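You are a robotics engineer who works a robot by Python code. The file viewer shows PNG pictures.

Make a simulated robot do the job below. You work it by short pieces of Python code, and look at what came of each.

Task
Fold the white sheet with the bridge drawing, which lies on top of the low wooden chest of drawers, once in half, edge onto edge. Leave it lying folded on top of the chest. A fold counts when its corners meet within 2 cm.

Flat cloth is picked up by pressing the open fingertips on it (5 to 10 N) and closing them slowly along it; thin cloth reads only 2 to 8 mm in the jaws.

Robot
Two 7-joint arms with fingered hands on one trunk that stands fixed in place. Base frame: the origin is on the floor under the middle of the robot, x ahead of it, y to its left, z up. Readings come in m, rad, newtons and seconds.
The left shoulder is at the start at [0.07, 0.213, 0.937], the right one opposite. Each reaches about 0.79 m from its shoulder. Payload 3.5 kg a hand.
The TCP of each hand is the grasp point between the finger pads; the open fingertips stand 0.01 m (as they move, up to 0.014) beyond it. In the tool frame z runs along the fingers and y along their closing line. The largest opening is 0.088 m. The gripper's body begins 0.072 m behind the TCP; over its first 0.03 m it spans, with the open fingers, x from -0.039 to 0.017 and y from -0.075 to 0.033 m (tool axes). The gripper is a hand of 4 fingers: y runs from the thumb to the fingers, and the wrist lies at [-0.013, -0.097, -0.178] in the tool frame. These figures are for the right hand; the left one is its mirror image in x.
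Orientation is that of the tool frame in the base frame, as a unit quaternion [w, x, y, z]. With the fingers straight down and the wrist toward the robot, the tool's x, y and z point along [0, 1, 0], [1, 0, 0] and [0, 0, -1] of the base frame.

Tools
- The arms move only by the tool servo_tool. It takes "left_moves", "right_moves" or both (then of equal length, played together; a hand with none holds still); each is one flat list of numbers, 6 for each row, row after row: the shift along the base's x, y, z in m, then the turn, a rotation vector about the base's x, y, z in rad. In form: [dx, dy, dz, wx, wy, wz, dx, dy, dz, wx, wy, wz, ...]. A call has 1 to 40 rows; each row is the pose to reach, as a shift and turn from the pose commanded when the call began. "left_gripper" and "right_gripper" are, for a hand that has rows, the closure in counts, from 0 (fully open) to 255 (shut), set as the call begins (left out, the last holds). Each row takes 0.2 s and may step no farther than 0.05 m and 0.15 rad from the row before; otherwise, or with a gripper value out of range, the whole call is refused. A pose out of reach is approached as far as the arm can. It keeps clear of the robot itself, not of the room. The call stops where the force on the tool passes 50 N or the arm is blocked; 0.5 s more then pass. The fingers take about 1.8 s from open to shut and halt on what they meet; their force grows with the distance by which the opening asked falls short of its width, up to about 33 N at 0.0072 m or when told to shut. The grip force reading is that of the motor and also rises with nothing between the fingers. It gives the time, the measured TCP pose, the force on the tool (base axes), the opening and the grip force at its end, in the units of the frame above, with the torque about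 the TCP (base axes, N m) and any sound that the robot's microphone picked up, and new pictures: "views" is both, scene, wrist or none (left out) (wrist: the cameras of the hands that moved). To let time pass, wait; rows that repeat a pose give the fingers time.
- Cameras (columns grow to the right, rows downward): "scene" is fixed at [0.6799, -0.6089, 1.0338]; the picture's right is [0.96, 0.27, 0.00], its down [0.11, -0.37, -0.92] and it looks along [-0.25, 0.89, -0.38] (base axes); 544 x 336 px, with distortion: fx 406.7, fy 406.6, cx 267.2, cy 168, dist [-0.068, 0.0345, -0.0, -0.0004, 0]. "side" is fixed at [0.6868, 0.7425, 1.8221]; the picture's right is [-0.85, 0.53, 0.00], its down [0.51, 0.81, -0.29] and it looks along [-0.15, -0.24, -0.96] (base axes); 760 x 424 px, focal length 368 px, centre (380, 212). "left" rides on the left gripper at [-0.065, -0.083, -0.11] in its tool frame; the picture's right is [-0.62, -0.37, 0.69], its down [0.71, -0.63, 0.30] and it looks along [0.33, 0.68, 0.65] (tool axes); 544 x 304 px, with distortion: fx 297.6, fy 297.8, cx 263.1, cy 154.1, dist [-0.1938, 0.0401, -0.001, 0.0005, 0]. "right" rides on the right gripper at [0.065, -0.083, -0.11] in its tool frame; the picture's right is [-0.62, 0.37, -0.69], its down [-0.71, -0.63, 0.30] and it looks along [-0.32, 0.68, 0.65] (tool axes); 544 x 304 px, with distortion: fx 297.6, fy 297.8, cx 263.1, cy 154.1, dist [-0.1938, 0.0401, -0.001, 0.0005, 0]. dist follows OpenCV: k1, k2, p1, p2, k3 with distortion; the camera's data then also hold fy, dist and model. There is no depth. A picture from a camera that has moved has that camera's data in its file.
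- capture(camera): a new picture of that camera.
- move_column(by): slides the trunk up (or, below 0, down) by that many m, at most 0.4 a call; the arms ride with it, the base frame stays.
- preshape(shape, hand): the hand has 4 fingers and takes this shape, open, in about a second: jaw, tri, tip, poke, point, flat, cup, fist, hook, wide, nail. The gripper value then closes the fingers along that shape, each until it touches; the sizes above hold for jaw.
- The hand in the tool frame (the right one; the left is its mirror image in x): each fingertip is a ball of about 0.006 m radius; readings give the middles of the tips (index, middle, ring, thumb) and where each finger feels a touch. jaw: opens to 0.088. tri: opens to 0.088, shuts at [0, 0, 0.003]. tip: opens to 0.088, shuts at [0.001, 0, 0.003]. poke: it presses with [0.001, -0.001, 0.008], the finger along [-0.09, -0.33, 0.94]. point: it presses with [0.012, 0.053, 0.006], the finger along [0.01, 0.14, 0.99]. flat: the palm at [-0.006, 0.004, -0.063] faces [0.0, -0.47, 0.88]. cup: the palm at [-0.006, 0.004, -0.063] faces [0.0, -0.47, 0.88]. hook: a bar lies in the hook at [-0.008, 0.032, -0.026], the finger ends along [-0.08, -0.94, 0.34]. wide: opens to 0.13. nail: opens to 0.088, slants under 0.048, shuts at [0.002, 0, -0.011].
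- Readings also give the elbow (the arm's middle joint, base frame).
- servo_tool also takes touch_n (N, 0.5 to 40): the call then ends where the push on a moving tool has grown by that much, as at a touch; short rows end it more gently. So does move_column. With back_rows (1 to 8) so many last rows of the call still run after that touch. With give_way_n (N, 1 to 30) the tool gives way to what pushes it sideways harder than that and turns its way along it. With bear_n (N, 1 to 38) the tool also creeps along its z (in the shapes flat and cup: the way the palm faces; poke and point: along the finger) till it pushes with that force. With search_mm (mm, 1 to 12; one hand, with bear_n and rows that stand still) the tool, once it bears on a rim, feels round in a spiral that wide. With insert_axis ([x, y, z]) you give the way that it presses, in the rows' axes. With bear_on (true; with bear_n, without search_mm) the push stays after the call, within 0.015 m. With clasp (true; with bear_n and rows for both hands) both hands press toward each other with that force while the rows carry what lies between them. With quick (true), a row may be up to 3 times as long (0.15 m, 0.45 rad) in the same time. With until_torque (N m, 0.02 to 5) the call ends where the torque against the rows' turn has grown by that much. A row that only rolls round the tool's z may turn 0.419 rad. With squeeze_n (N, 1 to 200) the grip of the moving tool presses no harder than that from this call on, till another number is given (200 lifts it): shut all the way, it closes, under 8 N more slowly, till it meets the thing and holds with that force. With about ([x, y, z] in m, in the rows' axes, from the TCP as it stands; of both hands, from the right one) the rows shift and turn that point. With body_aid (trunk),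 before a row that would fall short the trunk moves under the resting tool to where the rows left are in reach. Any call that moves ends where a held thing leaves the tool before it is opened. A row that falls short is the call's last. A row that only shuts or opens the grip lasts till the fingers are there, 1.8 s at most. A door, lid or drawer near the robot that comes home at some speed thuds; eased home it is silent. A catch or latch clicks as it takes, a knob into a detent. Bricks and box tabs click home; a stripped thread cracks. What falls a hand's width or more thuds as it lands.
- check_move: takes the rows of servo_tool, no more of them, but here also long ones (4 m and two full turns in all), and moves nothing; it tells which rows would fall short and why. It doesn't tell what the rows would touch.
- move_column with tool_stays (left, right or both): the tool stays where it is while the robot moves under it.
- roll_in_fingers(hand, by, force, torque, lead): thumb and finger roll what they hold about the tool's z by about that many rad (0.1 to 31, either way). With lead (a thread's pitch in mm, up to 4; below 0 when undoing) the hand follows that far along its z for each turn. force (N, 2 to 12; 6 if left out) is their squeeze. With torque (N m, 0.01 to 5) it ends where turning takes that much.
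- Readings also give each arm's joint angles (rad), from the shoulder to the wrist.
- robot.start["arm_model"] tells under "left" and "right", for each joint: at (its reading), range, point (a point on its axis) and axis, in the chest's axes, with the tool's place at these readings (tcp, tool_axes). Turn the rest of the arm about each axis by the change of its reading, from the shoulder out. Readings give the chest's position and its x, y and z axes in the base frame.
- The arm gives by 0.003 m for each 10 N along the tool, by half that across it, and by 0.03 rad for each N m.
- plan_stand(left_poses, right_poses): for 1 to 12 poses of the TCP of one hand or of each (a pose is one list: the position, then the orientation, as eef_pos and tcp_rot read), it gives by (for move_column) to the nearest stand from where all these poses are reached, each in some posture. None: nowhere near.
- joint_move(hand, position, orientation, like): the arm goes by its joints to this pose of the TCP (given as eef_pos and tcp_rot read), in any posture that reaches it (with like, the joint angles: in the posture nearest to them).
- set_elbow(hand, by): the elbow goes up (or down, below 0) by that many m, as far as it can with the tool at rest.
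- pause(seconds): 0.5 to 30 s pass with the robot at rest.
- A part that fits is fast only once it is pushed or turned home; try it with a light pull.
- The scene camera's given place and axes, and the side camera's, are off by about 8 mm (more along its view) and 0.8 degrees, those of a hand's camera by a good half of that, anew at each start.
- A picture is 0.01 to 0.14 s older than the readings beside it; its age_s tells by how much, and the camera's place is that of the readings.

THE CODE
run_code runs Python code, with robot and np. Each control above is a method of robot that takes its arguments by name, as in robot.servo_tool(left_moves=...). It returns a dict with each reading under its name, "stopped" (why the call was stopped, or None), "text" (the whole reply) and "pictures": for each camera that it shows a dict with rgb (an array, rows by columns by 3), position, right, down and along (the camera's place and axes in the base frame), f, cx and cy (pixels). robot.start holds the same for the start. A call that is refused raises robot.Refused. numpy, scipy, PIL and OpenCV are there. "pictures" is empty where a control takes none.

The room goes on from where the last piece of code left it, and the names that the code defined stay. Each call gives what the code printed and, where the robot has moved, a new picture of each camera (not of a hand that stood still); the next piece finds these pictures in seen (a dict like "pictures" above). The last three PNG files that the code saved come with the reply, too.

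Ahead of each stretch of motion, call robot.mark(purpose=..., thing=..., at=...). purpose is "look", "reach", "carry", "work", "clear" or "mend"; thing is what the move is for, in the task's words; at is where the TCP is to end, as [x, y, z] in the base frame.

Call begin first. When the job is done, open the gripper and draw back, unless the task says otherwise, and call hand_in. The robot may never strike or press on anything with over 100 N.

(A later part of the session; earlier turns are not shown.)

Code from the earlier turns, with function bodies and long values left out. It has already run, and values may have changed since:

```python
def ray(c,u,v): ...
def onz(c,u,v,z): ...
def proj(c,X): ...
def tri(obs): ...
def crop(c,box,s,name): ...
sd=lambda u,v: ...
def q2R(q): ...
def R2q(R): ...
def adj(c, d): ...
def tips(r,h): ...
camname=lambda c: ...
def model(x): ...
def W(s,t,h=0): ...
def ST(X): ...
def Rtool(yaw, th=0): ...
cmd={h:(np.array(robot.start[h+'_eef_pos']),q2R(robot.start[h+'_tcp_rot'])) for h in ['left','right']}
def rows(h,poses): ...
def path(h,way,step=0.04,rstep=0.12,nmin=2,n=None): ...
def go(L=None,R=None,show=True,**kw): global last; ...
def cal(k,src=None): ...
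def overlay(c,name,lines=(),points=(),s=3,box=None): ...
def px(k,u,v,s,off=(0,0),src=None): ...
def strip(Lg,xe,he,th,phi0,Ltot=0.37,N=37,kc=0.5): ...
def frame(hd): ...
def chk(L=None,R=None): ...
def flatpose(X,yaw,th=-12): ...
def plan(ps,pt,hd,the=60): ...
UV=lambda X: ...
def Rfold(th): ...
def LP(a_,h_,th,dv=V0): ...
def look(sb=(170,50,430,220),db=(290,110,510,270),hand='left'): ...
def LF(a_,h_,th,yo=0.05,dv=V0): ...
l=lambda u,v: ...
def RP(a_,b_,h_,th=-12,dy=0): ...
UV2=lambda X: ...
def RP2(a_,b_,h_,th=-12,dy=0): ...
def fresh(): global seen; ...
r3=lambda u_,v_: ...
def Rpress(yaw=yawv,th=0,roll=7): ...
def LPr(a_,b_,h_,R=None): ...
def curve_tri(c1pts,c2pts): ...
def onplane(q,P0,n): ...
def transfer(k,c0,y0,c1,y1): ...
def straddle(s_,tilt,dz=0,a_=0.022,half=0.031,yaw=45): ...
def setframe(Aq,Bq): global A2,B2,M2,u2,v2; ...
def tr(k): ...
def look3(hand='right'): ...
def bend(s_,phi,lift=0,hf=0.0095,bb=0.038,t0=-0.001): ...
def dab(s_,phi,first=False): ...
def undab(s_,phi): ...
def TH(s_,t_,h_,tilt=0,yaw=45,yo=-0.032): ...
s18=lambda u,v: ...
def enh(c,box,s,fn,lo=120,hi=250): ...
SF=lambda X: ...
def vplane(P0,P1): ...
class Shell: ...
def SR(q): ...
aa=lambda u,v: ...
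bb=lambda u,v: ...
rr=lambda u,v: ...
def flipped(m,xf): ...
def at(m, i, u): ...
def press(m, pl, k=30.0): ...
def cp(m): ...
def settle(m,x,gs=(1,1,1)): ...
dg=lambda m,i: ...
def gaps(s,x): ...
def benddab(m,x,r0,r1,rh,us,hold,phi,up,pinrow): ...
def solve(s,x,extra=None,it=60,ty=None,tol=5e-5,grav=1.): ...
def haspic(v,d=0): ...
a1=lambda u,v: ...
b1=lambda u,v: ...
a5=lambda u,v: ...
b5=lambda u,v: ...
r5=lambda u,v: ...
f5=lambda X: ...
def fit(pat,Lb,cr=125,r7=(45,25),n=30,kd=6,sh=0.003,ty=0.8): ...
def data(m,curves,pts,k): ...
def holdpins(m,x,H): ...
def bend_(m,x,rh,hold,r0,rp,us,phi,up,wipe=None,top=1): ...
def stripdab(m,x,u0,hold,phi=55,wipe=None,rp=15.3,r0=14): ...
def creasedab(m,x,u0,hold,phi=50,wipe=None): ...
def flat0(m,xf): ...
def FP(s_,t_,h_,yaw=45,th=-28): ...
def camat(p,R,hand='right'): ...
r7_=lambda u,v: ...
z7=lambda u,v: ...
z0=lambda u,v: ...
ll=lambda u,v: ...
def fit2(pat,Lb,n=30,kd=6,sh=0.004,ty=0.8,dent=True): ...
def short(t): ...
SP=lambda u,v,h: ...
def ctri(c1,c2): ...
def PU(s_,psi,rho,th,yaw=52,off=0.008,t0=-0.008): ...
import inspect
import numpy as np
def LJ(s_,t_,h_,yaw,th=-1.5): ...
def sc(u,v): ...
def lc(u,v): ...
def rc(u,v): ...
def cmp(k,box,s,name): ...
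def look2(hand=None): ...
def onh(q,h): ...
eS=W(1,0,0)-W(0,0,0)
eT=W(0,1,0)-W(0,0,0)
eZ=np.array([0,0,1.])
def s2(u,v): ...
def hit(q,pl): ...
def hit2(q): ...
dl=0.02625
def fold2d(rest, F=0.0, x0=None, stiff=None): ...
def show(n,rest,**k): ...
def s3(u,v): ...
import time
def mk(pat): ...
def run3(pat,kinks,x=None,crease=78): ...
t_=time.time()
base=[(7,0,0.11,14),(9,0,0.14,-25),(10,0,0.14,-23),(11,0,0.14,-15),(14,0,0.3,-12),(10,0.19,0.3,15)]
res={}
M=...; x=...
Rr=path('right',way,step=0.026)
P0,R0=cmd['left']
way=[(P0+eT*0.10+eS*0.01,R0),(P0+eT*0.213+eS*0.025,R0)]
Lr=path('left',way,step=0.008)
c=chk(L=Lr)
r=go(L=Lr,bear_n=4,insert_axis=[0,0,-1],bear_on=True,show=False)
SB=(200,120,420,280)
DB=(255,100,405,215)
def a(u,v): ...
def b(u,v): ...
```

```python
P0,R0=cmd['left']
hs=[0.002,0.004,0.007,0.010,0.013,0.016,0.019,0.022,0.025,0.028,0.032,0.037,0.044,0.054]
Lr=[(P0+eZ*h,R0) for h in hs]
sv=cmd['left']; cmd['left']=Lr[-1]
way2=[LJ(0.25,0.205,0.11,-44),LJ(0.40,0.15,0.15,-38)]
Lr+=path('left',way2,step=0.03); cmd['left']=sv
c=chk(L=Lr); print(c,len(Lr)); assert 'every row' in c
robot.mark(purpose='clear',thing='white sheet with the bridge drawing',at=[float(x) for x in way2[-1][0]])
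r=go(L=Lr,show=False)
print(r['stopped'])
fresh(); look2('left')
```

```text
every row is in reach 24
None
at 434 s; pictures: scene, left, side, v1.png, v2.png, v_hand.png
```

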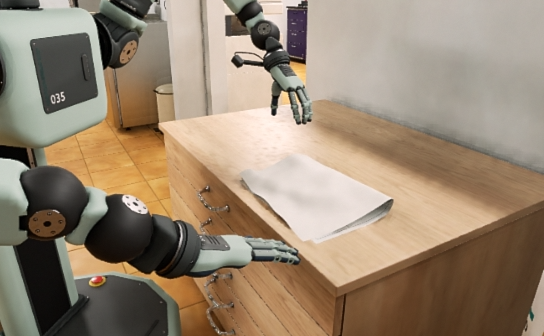

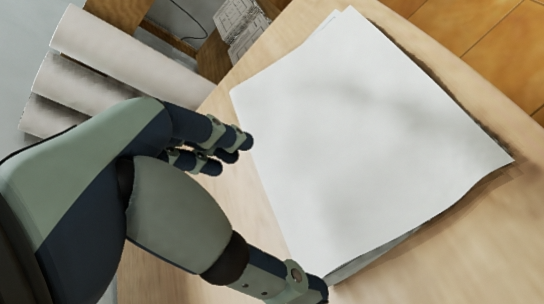

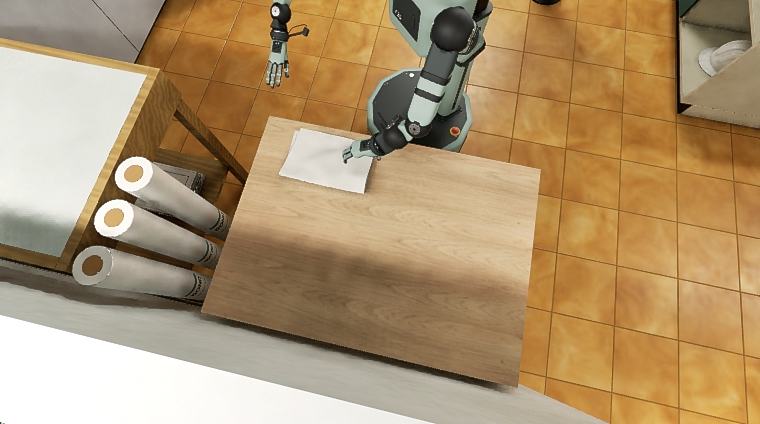

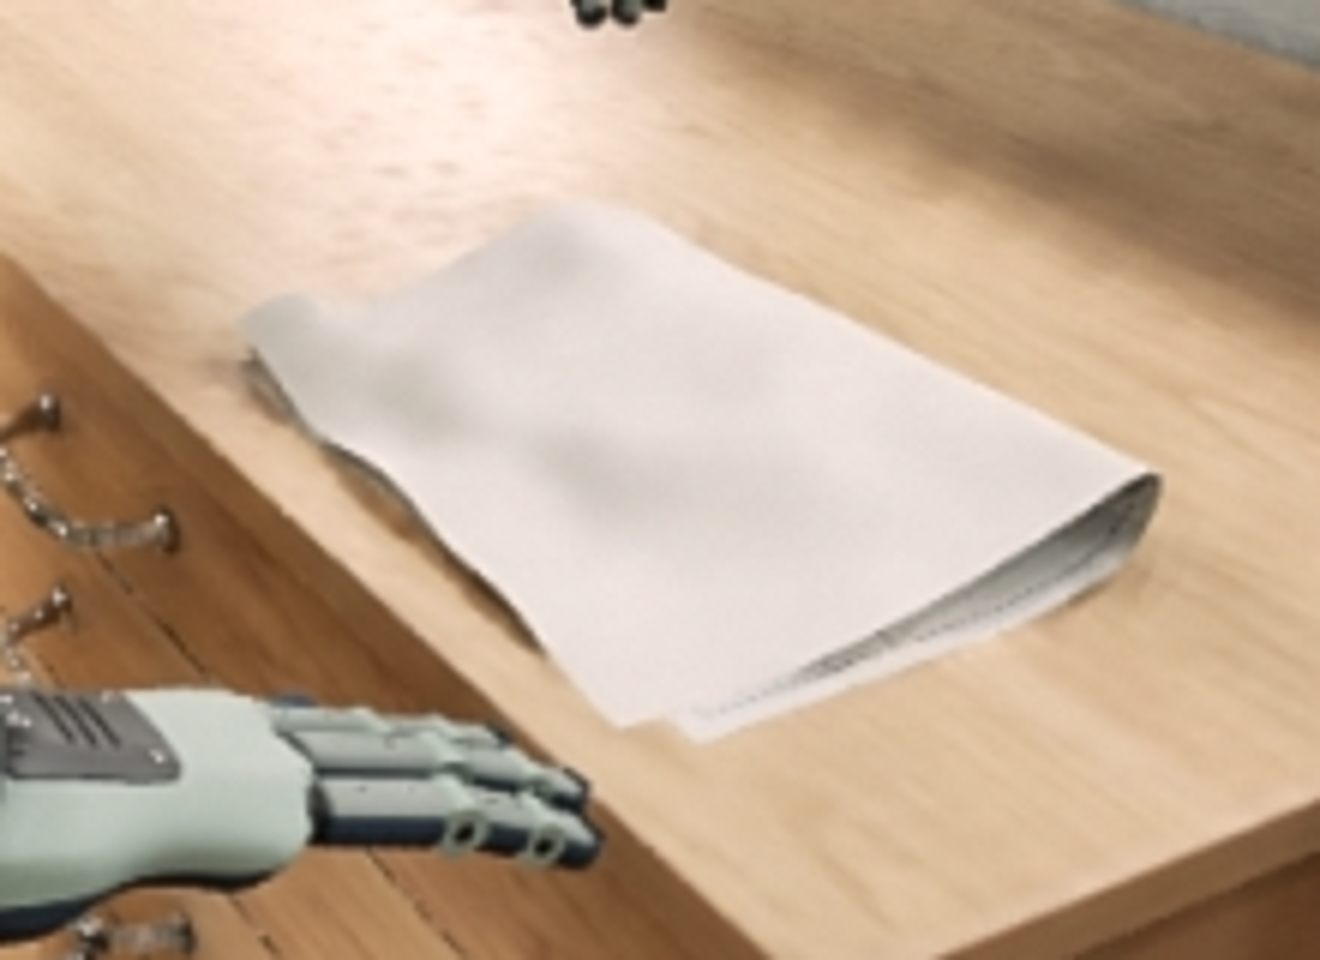

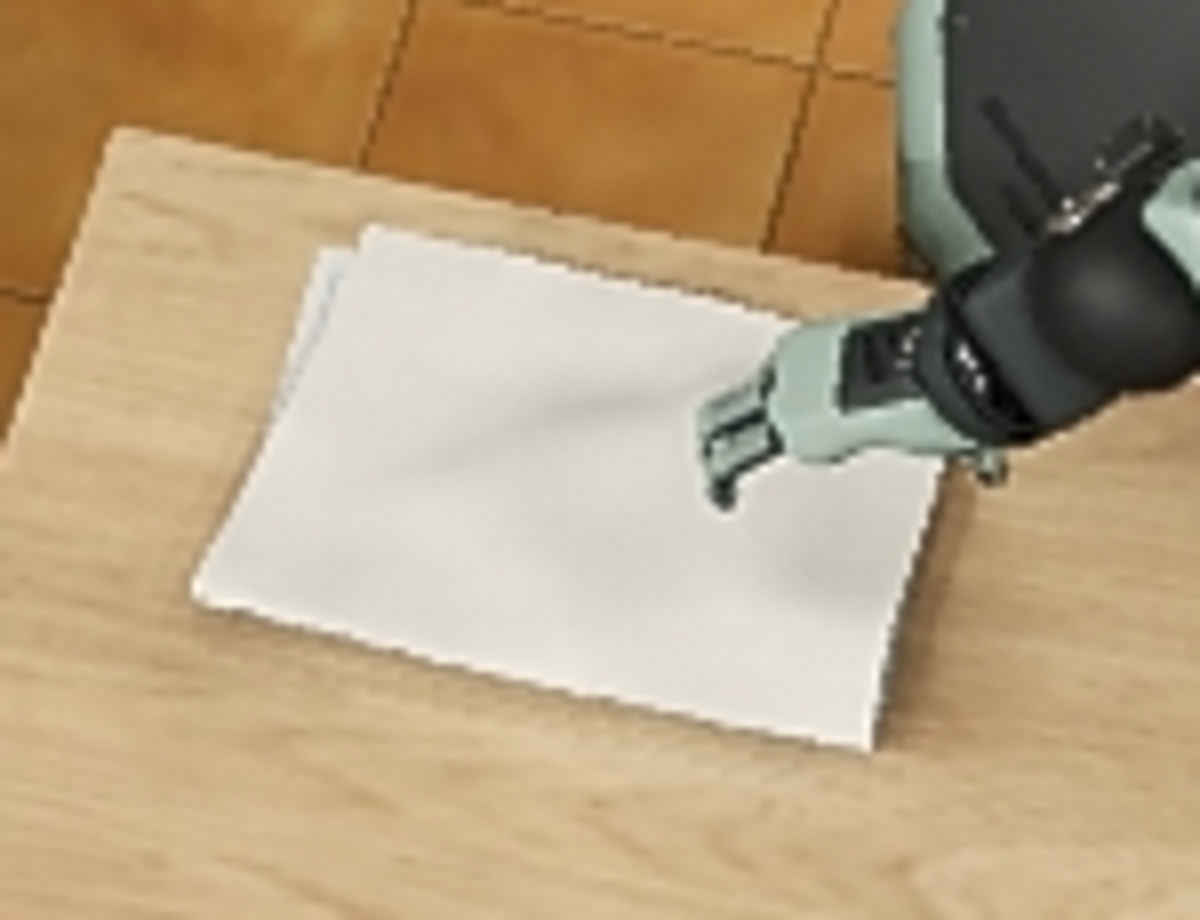

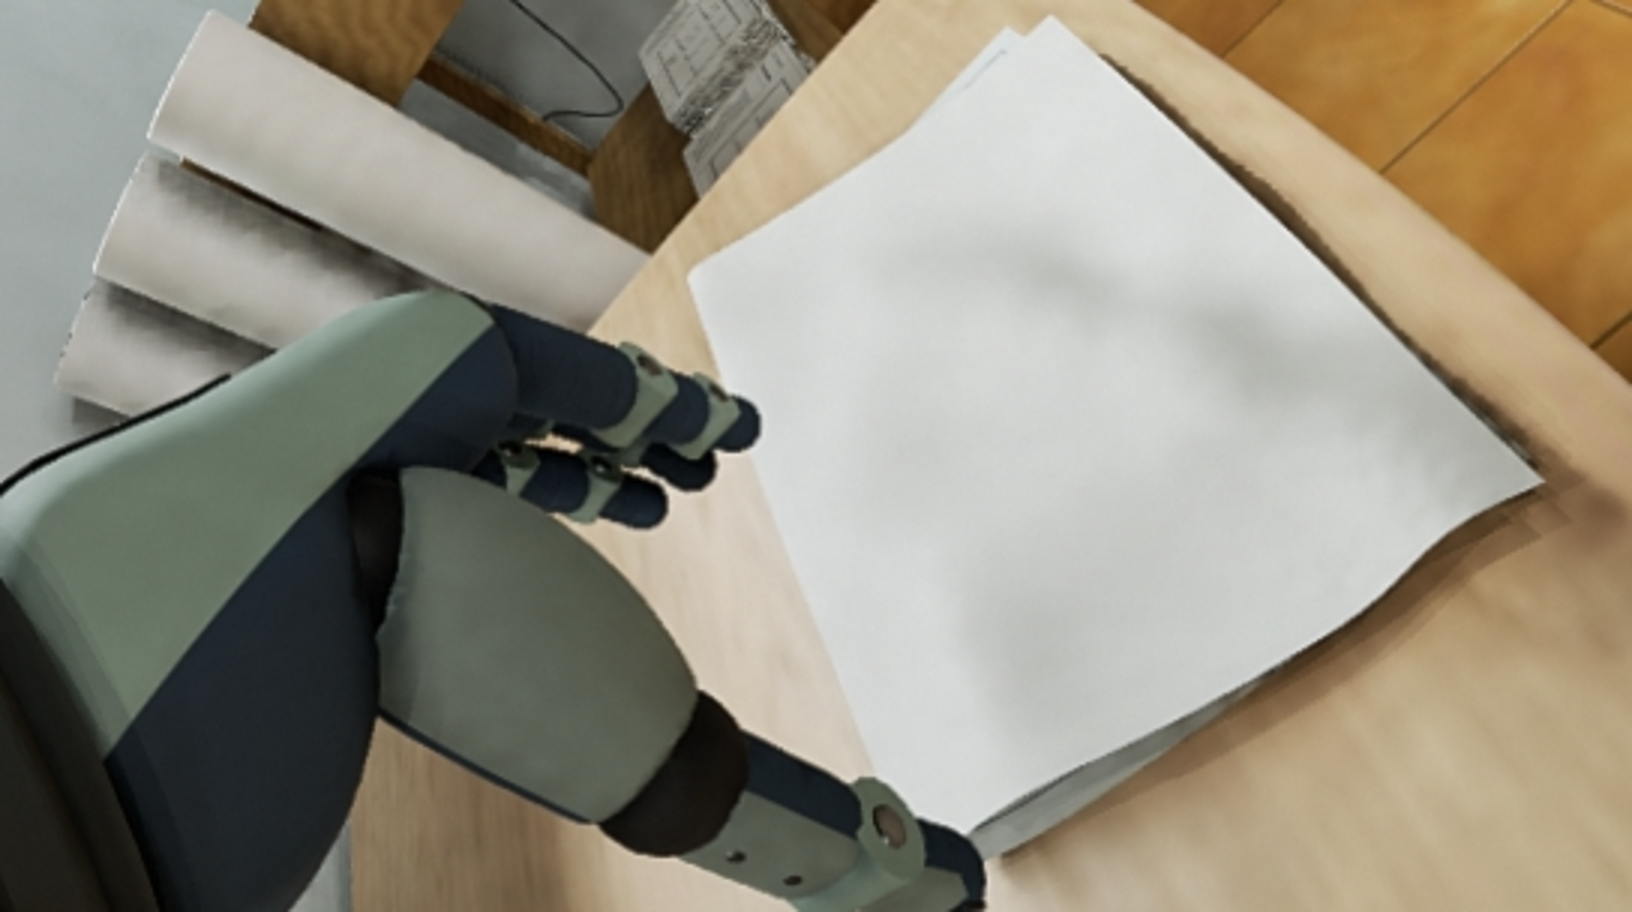

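```python
robot.pause(seconds=2)
fresh(); look2('left')
crop(seen['scene'],(225,155,285,205),18,'c1.png')
crop(seen['scene'],(310,185,400,250),14,'c2.png')
crop(seen['left'],(0,0,544,304),3,'v_hand.png')
for n,o in [('B',[a(698,745),b(322,249)]),('C',[a(619,729),b(368,223)])]:
    X,e=tri(o); print(n,np.round(ST(X),4),np.round(e,4))
X,e=tri([a(236,322),l(1544,483)]); print('D',np.round(ST(X),4),e)
print('A',np.round(onh(a(238,368),0.001),4))
```

```text
B [ 0.1107  0.0409 -0.0009] [0.0003 0.0003]
C [0.1281 0.0241 0.0003] [0.0003 0.0003]
D [0.4174 0.0351 0.0208] [np.float64(0.0004), np.float64(0.0004)]
A [0.4166 0.0355 0.001 ]
at 438 s; pictures: scene, side, c1.png, c2.png, v_hand.png
```

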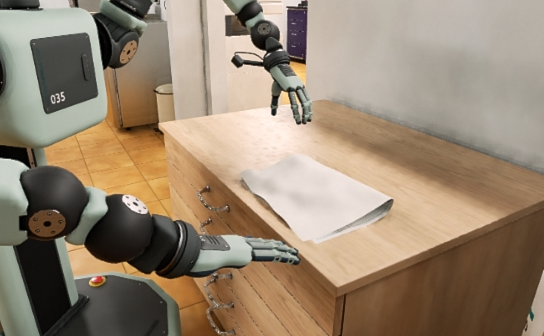

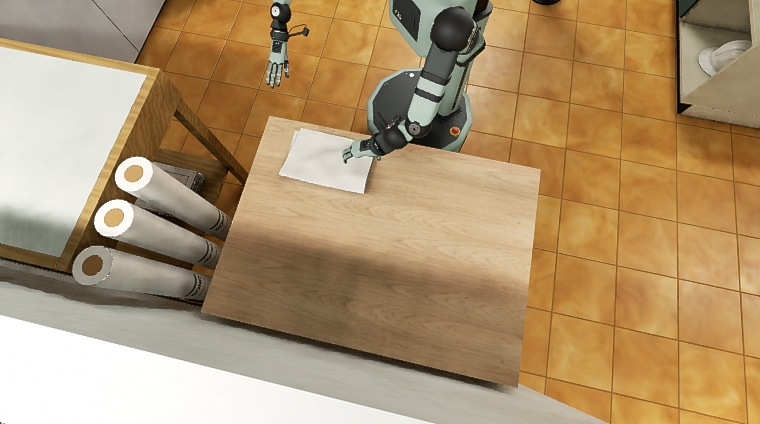

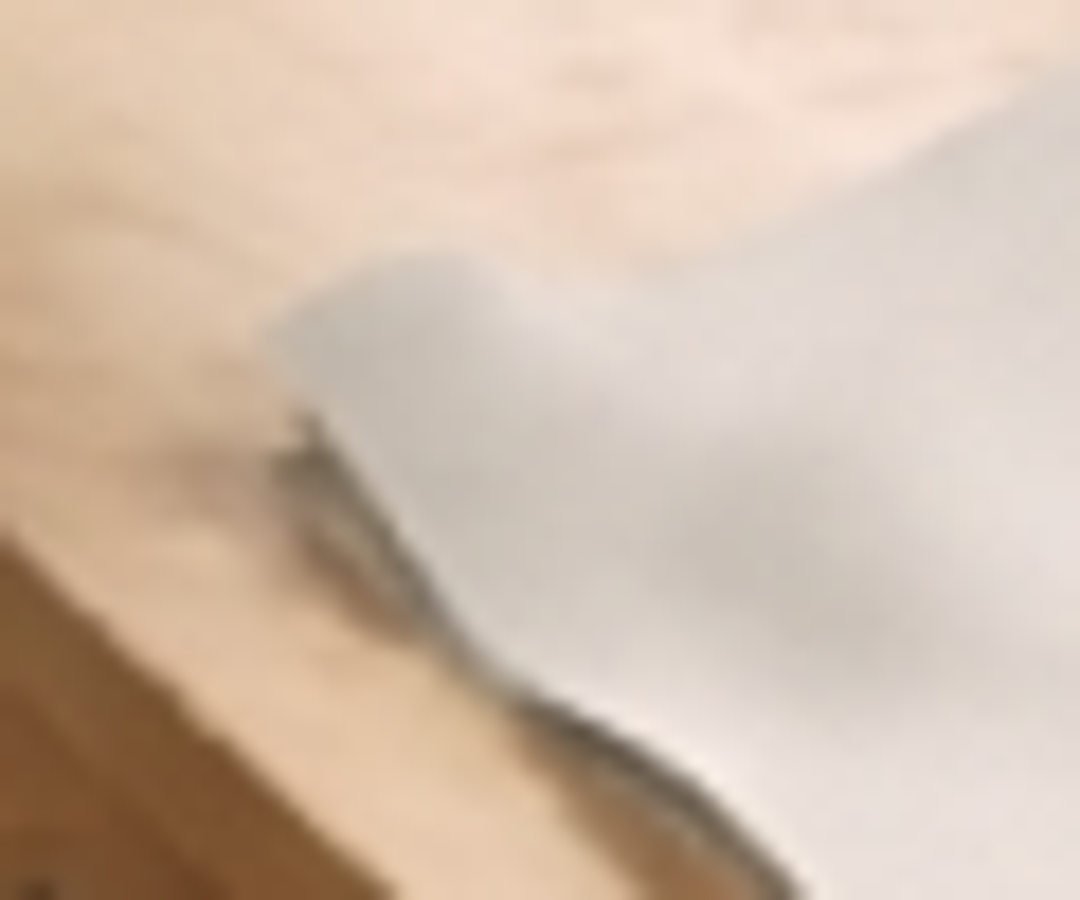

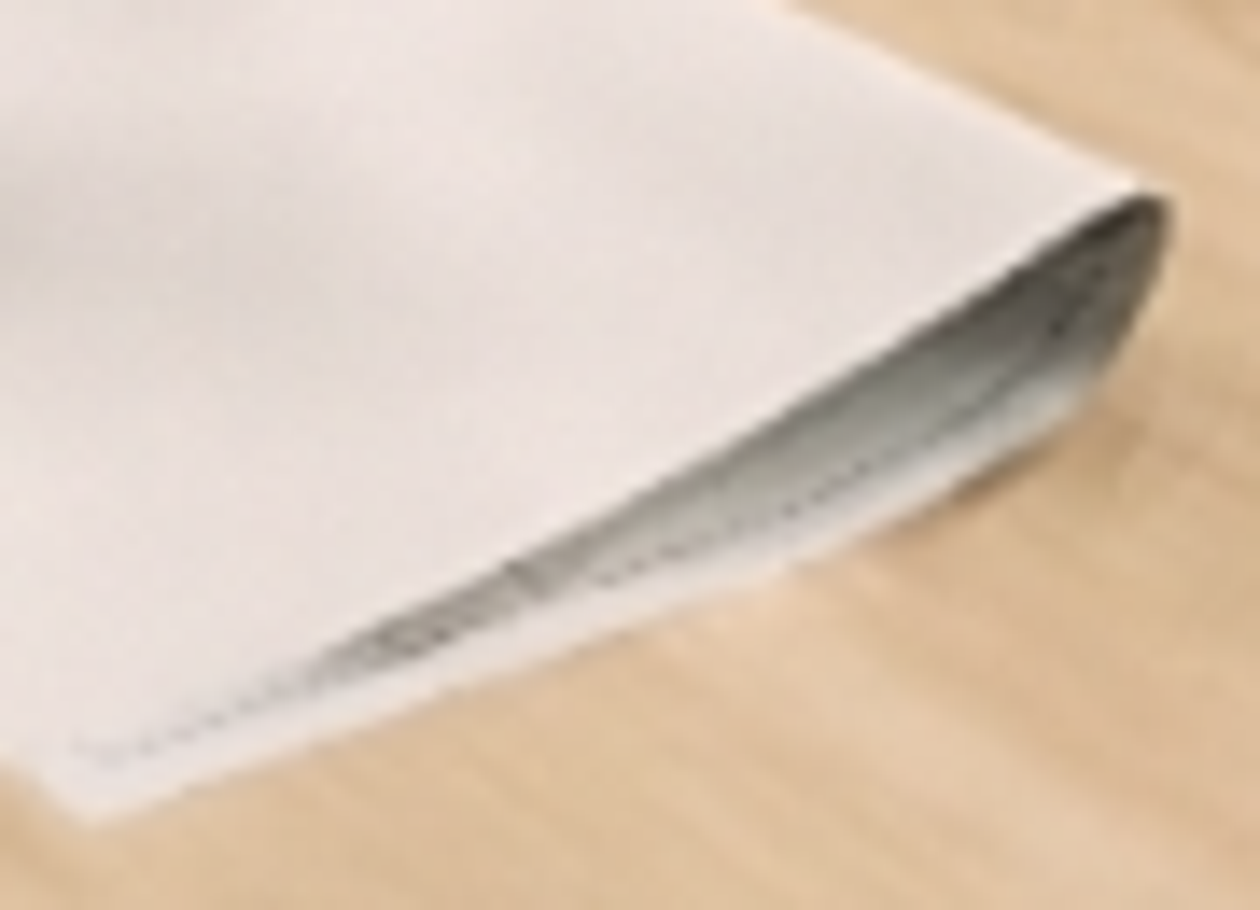

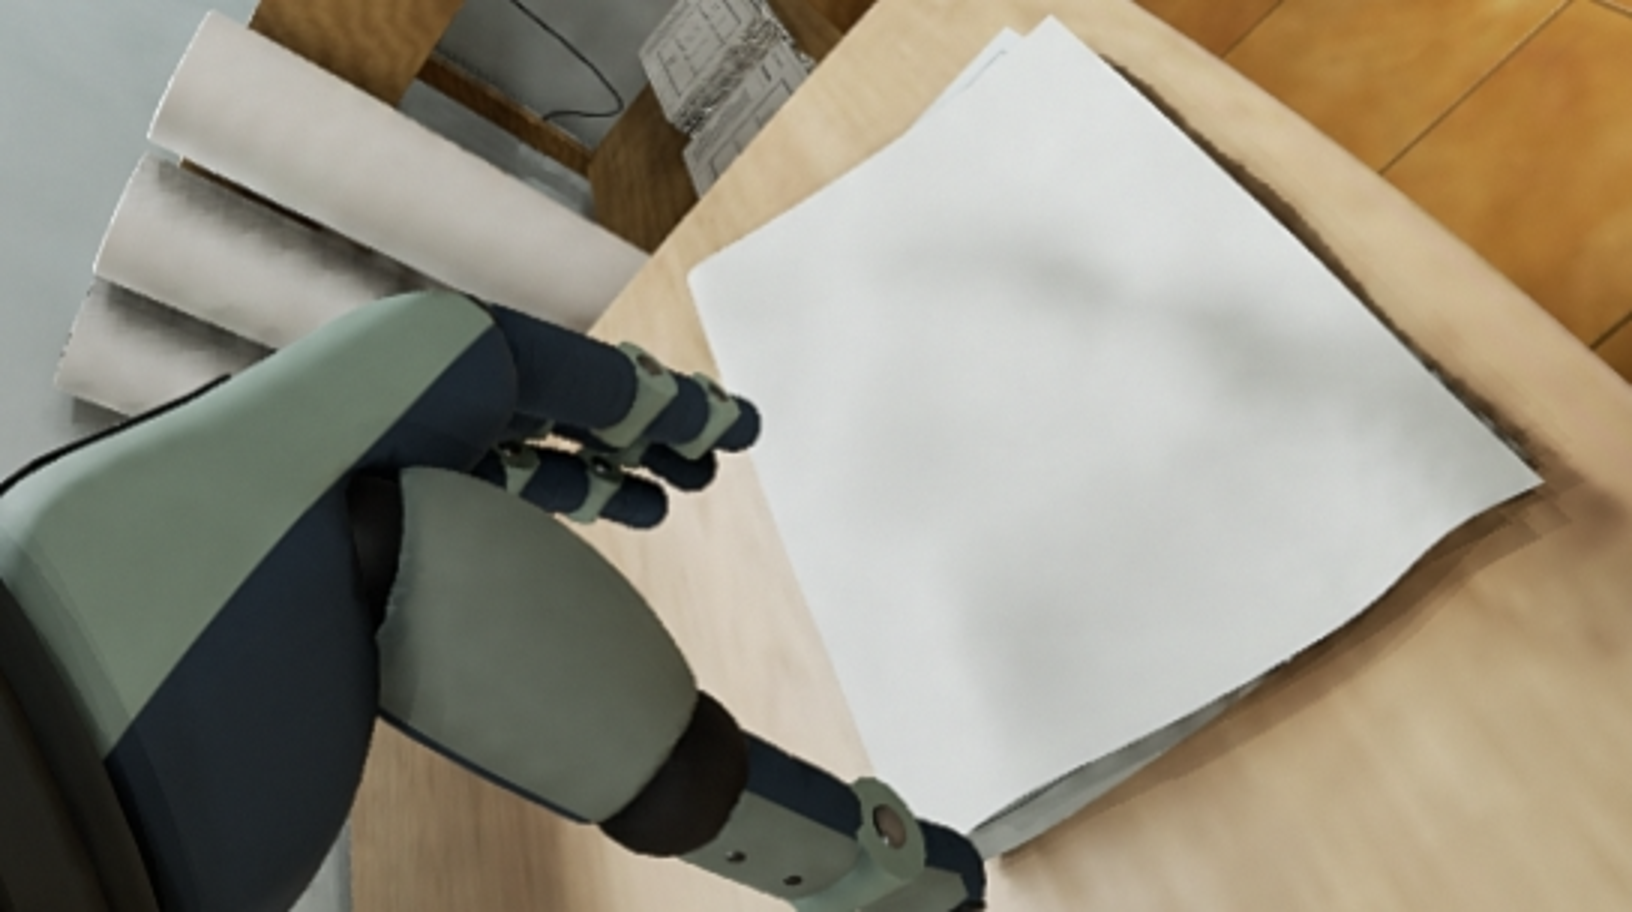

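```python
def consts(co,depth=0):
    out=[]
    for c_ in co.co_consts:
        if isinstance(c_,str): out.append(c_)
        elif hasattr(c_,'co_consts'): out+=consts(c_,depth+1)
        elif isinstance(c_,tuple): out.append(c_)
    return out
print(consts(Shell.__init__.__code__))
def s2(u,v): return px('scene',u,v,14,(310,185))
X,e=tri([s2(1168,205),b(190,592)]); apex=ST(X); print('apex',np.round(apex,4),e)
Bp=W(0.1105,0.0409,0); pl=vplane(Bp,W(apex[0],apex[1],0))
low=[(95,832),(300,755),(500,680),(700,605),(820,555),(900,522),(1000,468),(1080,410),(1120,355),(1150,290),(1170,215)]
P=np.array([hit(s2(*q),pl) for q in low])
d=np.diff(P,axis=0); L_=np.concatenate([[0],np.cumsum(np.linalg.norm(d,axis=1))])
for i in range(1,len(P)): print('low',np.round(P[i]*1000,1),'row %.2f'%(L_[i]/dl),'slope %.0f'%np.degrees(np.arctan2(d[i-1,2],d[i-1,1])))
Cp=W(0.128,0.0241,0); pl2=vplane(Cp,W(apex[0],apex[1],0))
up=[(1170,212),(1140,190),(1080,222),(1000,275),(900,338),(750,430),(600,515),(450,595),(330,655)]
P=np.array([hit2(s2(*q)) for q in up]+[ST(Cp)])
d=np.diff(P,axis=0); L_=np.concatenate([[0],np.cumsum(np.linalg.norm(d,axis=1))])
for i in range(1,len(P)): print('up',np.round(P[i]*1000,1),'row %.2f'%(8+L_[i]/dl),'slope %.0f'%np.degrees(np.arctan2(d[i-1,2],-d[i-1,1])))
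print('crease');print(ctri([a(1140,468),a(1050,420),a(950,370),a(850,318),a(750,275),a(645,217)],[b(193,600),b(300,627),b(450,665),b(600,697),b(750,728),b(872,752)]))
print('open');print(ctri([a(619,729),a(560,665),a(510,600),a(450,545),a(385,472),a(320,437),a(280,385),a(237,322)],[l(1051,15),l(1110,68),l(1200,148),l(1290,230),l(1380,320),l(1460,400),l(1544,483)]))
print('Dside');print(ctri([a(237,322),a(270,297),a(300,291),a(345,302),a(400,290),a(470,252),a(545,207),a(600,202)],[l(1544,483),l(1480,510),l(1430,548),l(1360,612),l(1270,672),l(1170,725),l(1070,772),l(975,830)]))
```

```text
[('alt', 'u1', 'u2'), ('axis',)]
apex [0.1165 0.2294 0.0379] [np.float64(0.0002), np.float64(0.0002)]
low [111.6  74.8  -1. ] row 1.28 slope 0
low [112.7 109.   -0.8] row 2.58 slope 0
low [113.8 144.8  -0.6] row 3.95 slope 0
low [114.5 167.    0.3] row 4.80 slope 2
low [115.  182.2   0.9] row 5.37 slope 2
low [115.6 201.2   3.8] row 6.11 slope 9
low [116.1 216.4   8.7] row 6.71 slope 18
low [116.3 223.2  15.6] row 7.09 slope 45
low [116.4 227.7  24.8] row 7.48 slope 64
low [116.5 229.8  36.3] row 7.92 slope 80
up [116.8 223.4  41.7] row 8.31 slope 38
up [117.4 212.8  39.1] row 8.72 slope -14
up [118.2 199.2  34. ] row 9.28 slope -21
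up [119.1 182.2  28.2] row 9.96 slope -19
up [120.5 157.2  20. ] row 10.97 slope -18
up [121.9 132.5  13. ] row 11.94 slope -16
up [123.3 108.3   7. ] row 12.90 slope -14
up [124.3  89.2   2.9] row 13.64 slope -12
up [128.   24.1   0. ] row 16.13 slope -3
crease
[[128 232  36   1]
 [173 233  34   1]
 [227 235  31   0]
 [286 236  29   1]
 [347 233  26   1]
 [418 230  27   4]]
open
[[129  24   0   2]
 [163  25   4   0]
 [198  28   9   0]
 [239  30   8   0]
 [289  32  13   0]
 [339  32   5   0]
 [375  34  11   0]
 [415  35  22   0]]
Dside
[[417  36  21   0]
 [416  50  29   0]
 [415  63  29   0]
 [415  83  20   0]
 [415 108  20   0]
 [414 141  31   0]
 [415 177  43   0]
 [411 202  42   6]]
at 438 s; pictures: none, as the robot has not moved
```

```python
def gp(M,x):
    i=M.id; return np.round(np.r_[(x[i[16,0]]-x[i[0,0]]),(x[i[16,-1]]-x[i[0,-1]])]*1000,1)
def gp2(M,x):
    i=M.id; e1=x[i[0,-1]]-x[i[0,0]]; e1[2]=0; e1/=np.linalg.norm(e1); e2=np.cross([0,0,1],e1)
    Rm=np.array([e1,e2,[0,0,1]])
    c=Rm@(x[i[16,0]]-x[i[0,0]])*1000; d=Rm@(x[i[16,-1]]-x[i[0,-1]])*1000
    return 'C %5.1f %5.1f %4.1f =%4.1f | D %5.1f %5.1f %4.1f =%4.1f | top %.0f'%(*c,np.linalg.norm(c),*d,np.linalg.norm(d),x[:,2].max()*1000)
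base=[(7,0,0.11,18),(9,0,0.14,-30),(10,0,0.14,-30),(11,0,0.14,-20),(14,0,0.3,-12),(10,0.19,0.3,25),(9,0.19,0.3,10),(6,0,0.06,-15)]
def addk(base,add):
    # 'add' gives increments on top of base
    return base,add
def run4(pat,base,add=(),x=None,crease=78):
    M=Shell(pat=pat,Lb=0.080,ty=3.0)
    if x is None: x=M.prof([0,0,0,0,0,0,8,23,113,26,16,8,3,-1,-2,-14])
    M.t0[M.row(8)]=np.radians(crease)
    for (rw,u0,u1,deg) in list(base)+list(add):
        ix=M.row(rw); ix=ix[(M.hu[ix]>=u0)&(M.hu[ix]<=u1)]
        M.t0[ix]+=np.radians(deg)
    for k in range(6): x=M.solve(x,it=80,tol=1e-5)
    return M,x
for pat in ['alt','u1','u2']:
    M,x=run4(pat,base); print(pat,'base           ',gp2(M,x))
    for n,add in [('10:+35 u<.055',[(10,0,0.055,35)]),('10:+35 u<.11',[(10,0,0.11,35)]),('10:+60 u<.08',[(10,0,0.08,60)]),('9:+35 u<.08',[(9,0,0.08,35)]),('9:+70 u<.055',[(9,0,0.055,70)]),('9:+70 u<.08',[(9,0,0.08,70)]),('7:-35 u<.11',[(7,0,0.11,-35)]),('6:-25 u.06-.14',[(6,0.06,0.14,-25)]),('7:+35 u>.22',[(7,0.22,0.3,35)]),('7:+70 u>.24',[(7,0.24,0.3,70)]),('8:+15 u>.22',[(8,0.22,0.3,15)]),('8:+20 all',[(8,0,0.3,20)])]:
        M2,x2=run4(pat,base,add,x=x.copy()); print('   %-16s'%n,gp2(M2,x2))
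```

```text
alt base            C  13.5 -11.7  0.8 =17.8 | D  12.8   9.4  1.3 =16.0 | top 40
   10:+35 u<.055    C  11.7  -8.7  1.0 =14.6 | D  11.2   9.8  1.3 =15.0 | top 40
   10:+35 u<.11     C  10.5  -5.7  1.2 =12.0 | D  10.0  11.0  1.3 =15.0 | top 40
   10:+60 u<.08     C   8.2  -2.5  1.2 = 8.6 | D   8.0  10.7  1.3 =13.5 | top 40
   9:+35 u<.08      C  10.0  -6.9  1.3 =12.2 | D   9.7   9.4  1.3 =13.6 | top 40
   9:+70 u<.055     C   7.4  -4.0  1.4 = 8.6 | D   7.3   8.6  1.3 =11.4 | top 40
   9:+70 u<.08      C   4.9  -0.2  1.5 = 5.2 | D   5.0   8.7  1.4 =10.2 | top 39
   7:-35 u<.11      C   8.5  -3.4  0.8 = 9.2 | D   8.2  10.8  1.2 =13.6 | top 40
   6:-25 u.06-.14   C  12.1  -8.1  0.9 =14.5 | D  11.5  11.8  1.3 =16.5 | top 40
   7:+35 u>.22      C   8.1 -12.0  0.8 =14.5 | D   7.8   0.7  1.5 = 8.0 | top 38
   7:+70 u>.24      C   5.4 -11.7  0.7 =12.9 | D   5.1  -3.3  1.5 = 6.3 | top 39
   8:+15 u>.22      C  13.3 -11.5  0.8 =17.6 | D  12.7   8.7  1.3 =15.4 | top 36
   8:+20 all        C   9.7  -8.1  1.4 =12.7 | D   9.4   7.1  1.4 =11.9 | top 32
u1 base            C  32.3 -22.4  1.3 =39.3 | D  29.5  20.5  1.0 =35.9 | top 46
   10:+35 u<.055    C  31.2 -20.7  1.3 =37.5 | D  28.5  21.1  1.0 =35.5 | top 44
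   10:+35 u<.11     C  29.5 -17.6  1.4 =34.4 | D  27.0  22.3  1.1 =35.0 | top 41
   10:+60 u<.08     C  27.4 -15.1  1.5 =31.4 | D  25.4  21.9  1.1 =33.5 | top 39
   9:+35 u<.08      C  27.4 -17.0  1.4 =32.2 | D  25.4  19.8  1.2 =32.2 | top 41
   9:+70 u<.055     C  25.2 -15.1  1.4 =29.4 | D  23.6  18.9  1.2 =30.3 | top 39
   9:+70 u<.08      C  21.0  -9.6  1.5 =23.1 | D  20.0  18.9  1.3 =27.6 | top 38
   7:-35 u<.11      C  30.8 -18.5  1.0 =35.9 | D  28.3  21.8  0.7 =35.8 | top 52
   6:-25 u.06-.14   C  30.7 -19.4  1.3 =36.3 | D  28.1  22.0  1.2 =35.7 | top 43
   7:+35 u>.22      C  25.4 -23.1  1.3 =34.3 | D  23.8  10.1  1.3 =25.9 | top 48
   7:+70 u>.24      C  21.5 -22.8  1.2 =31.4 | D  20.4   5.2  1.4 =21.1 | top 49
   8:+15 u>.22      C  29.7 -21.3  1.4 =36.6 | D  27.3  18.0  1.1 =32.7 | top 45
   8:+20 all        C  20.3 -14.3  1.4 =24.9 | D  19.3  13.5  1.5 =23.6 | top 38
u2 base            C  -9.6  -2.8  3.7 =10.7 | D  -9.7 -11.2  1.4 =14.9 | top 48
   10:+35 u<.055    C -10.1   0.5  2.8 =10.5 | D -10.2  -9.2  1.4 =13.8 | top 46
   10:+35 u<.11     C -10.1   3.8  3.0 =11.2 | D -10.4  -6.5  1.5 =12.3 | top 44
   10:+60 u<.08     C -11.5   7.2  2.0 =13.7 | D -11.7  -5.9  1.5 =13.2 | top 43
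   9:+35 u<.08      C -10.2   1.2  2.6 =10.6 | D -10.4  -9.0  1.5 =13.8 | top 46
   9:+70 u<.055     C -12.0   3.8  1.7 =12.7 | D -12.1  -9.3  1.5 =15.3 | top 45
   9:+70 u<.08      C -12.2   6.8  1.7 =14.0 | D -12.4  -7.3  1.5 =14.5 | top 43
   7:-35 u<.11      C -15.5   9.0  5.3 =18.7 | D -16.1  -8.0  1.5 =18.1 | top 45
   6:-25 u.06-.14   C  -9.6  -0.1  4.7 =10.6 | D  -9.7  -8.7  1.4 =13.1 | top 46
   7:+35 u>.22      C -11.4  -3.0  5.0 =12.8 | D -11.8 -15.6  1.4 =19.6 | top 42
   7:+70 u>.24      C -12.7  -2.4  5.6 =14.0 | D -13.4 -17.5  1.4 =22.0 | top 40
   8:+15 u>.22      C  -7.0  -2.9  4.7 = 8.9 | D  -7.1  -8.2  1.4 =11.0 | top 43
   8:+20 all        C  -3.1  -3.4  4.4 = 6.4 | D  -3.1  -4.8  1.5 = 5.9 | top 37
at 438 s; pictures: none, as the robot has not moved
```

```python
def profs(M,x):
    for nm,j in [('B',0),('A',-1)]:
        p=x[M.id[:,j]]; d=np.diff(p,axis=0)
        sl=np.degrees(np.unwrap(np.arctan2(d[:,2],d[:,1])))
        print('     ',nm,'angles 5..13',np.round(np.diff(sl)[4:13]).astype(int),'crease h %.0f t %.0f  top %.0f'%(p[8,2]*1000,(p[8,1]-p[0,1])*1000,p[:,2].max()*1000))
for cr in [70,80,90,100]:
    M,x=run4('u1',[],crease=cr); print('u1 virgin',cr,gp2(M,x)); profs(M,x)
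b2=[(14,0,0.3,-12),(6,0,0.06,-15)]
for cr in [80,90]:
    M,x=run4('u1',b2,crease=cr); print('u1 b2',cr,gp2(M,x)); profs(M,x)
M,x=run4('alt',base); print('alt',gp2(M,x)); profs(M,x)
```

```text
u1 virgin 70 C  24.9  -9.9  0.3 =26.8 | D  23.1  23.0  2.1 =32.7 | top 42
      B angles 5..13 [  5  23  34 109  19   8   2  -2  -4] crease h 38 t 193  top 42
      A angles 5..13 [  0   0   9 110  34  24  14   7   2] crease h 5 t 209  top 41
u1 virgin 80 C  19.2  -7.7  1.1 =20.8 | D  18.2  17.7  2.0 =25.5 | top 37
      B angles 5..13 [  2  20  32 118  18   7   1  -3  -5] crease h 33 t 197  top 37
      A angles 5..13 [  0   0   8 118  31  22  13   6   1] crease h 4 t 210  top 36
u1 virgin 90 C  14.6  -5.9  1.4 =15.8 | D  14.0  13.2  1.9 =19.4 | top 32
      B angles 5..13 [  1  17  29 126  17   6   0  -4  -5] crease h 29 t 200  top 32
      A angles 5..13 [  0   0   7 126  28  19  11   4   0] crease h 4 t 210  top 32
u1 virgin 100 C  10.8  -4.5  1.5 =11.8 | D  10.5   9.6  1.6 =14.3 | top 27
      B angles 5..13 [  1  14  27 134  15   5  -1  -4  -5] crease h 25 t 203  top 27
      A angles 5..13 [  0   0   7 133  26  17   9   3  -1] crease h 4 t 210  top 27
u1 b2 80 C  17.9  -5.8  1.5 =18.9 | D  17.0  17.4  2.0 =24.4 | top 37
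      B angles 5..13 [  7  12  34 118  18   8   2  -2  -3] crease h 33 t 198  top 37
      A angles 5..13 [  0   0   8 119  32  22  13   6   1] crease h 4 t 210  top 35
u1 b2 90 C  13.5  -4.3  1.5 =14.3 | D  13.0  13.5  1.8 =18.8 | top 32
      B angles 5..13 [  5   9  31 126  17   7   1  -2  -2] crease h 28 t 201  top 32
      A angles 5..13 [  0   0   7 127  29  20  12   5   1] crease h 4 t 210  top 31
alt C  13.5 -11.7  0.8 =17.8 | D  12.8   9.4  1.3 =16.0 | top 40
      B angles 5..13 [  1  11  50 125  -1   4  -5   9   1] crease h 29 t 196  top 29
      A angles 5..13 [  1   8  26 106  33  30   1  -2  -4] crease h 19 t 205  top 40
at 438 s; pictures: none, as the robot has not moved
```

```python
for bb,cr in [([(7,0,0.3,15),(14,0,0.3,-12),(6,0,0.06,-15)],80),([(7,0,0.3,15),(9,0,0.3,-15),(14,0,0.3,-12),(6,0,0.06,-15)],80),([(7,0,0.3,20),(9,0,0.15,-15),(14,0,0.3,-12),(6,0,0.06,-15)],80)]:
    M,x=run4('u1',bb,crease=cr); print(gp2(M,x)); profs(M,x)
ex=M.pin([M.id[0,0]],x[[M.id[0,0]]])
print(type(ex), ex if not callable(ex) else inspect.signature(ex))
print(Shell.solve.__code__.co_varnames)
```

```text
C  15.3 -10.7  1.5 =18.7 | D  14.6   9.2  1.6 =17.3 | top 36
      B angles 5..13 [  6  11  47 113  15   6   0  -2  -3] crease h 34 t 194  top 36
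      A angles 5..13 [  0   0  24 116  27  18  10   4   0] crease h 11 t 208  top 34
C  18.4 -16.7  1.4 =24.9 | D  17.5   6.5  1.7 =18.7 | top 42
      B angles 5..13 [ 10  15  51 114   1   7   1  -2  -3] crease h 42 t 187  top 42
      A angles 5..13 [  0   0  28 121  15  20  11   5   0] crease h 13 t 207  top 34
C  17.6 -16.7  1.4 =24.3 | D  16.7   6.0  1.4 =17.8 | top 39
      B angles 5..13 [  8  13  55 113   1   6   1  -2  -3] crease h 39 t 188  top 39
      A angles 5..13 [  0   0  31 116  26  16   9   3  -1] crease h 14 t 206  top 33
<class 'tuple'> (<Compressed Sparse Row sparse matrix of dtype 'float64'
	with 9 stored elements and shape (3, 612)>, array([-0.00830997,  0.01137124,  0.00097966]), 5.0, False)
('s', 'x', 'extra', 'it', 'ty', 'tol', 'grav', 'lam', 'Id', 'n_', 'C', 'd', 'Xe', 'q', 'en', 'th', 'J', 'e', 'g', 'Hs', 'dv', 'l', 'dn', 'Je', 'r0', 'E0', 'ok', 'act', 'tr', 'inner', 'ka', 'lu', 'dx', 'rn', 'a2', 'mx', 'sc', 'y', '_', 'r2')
at 438 s; pictures: none, as the robot has not moved
```

```python
import inspect
fresh()
look2('left')
```

```text
at 440 s; pictures: v1.png, v2.png, v_hand.png
```

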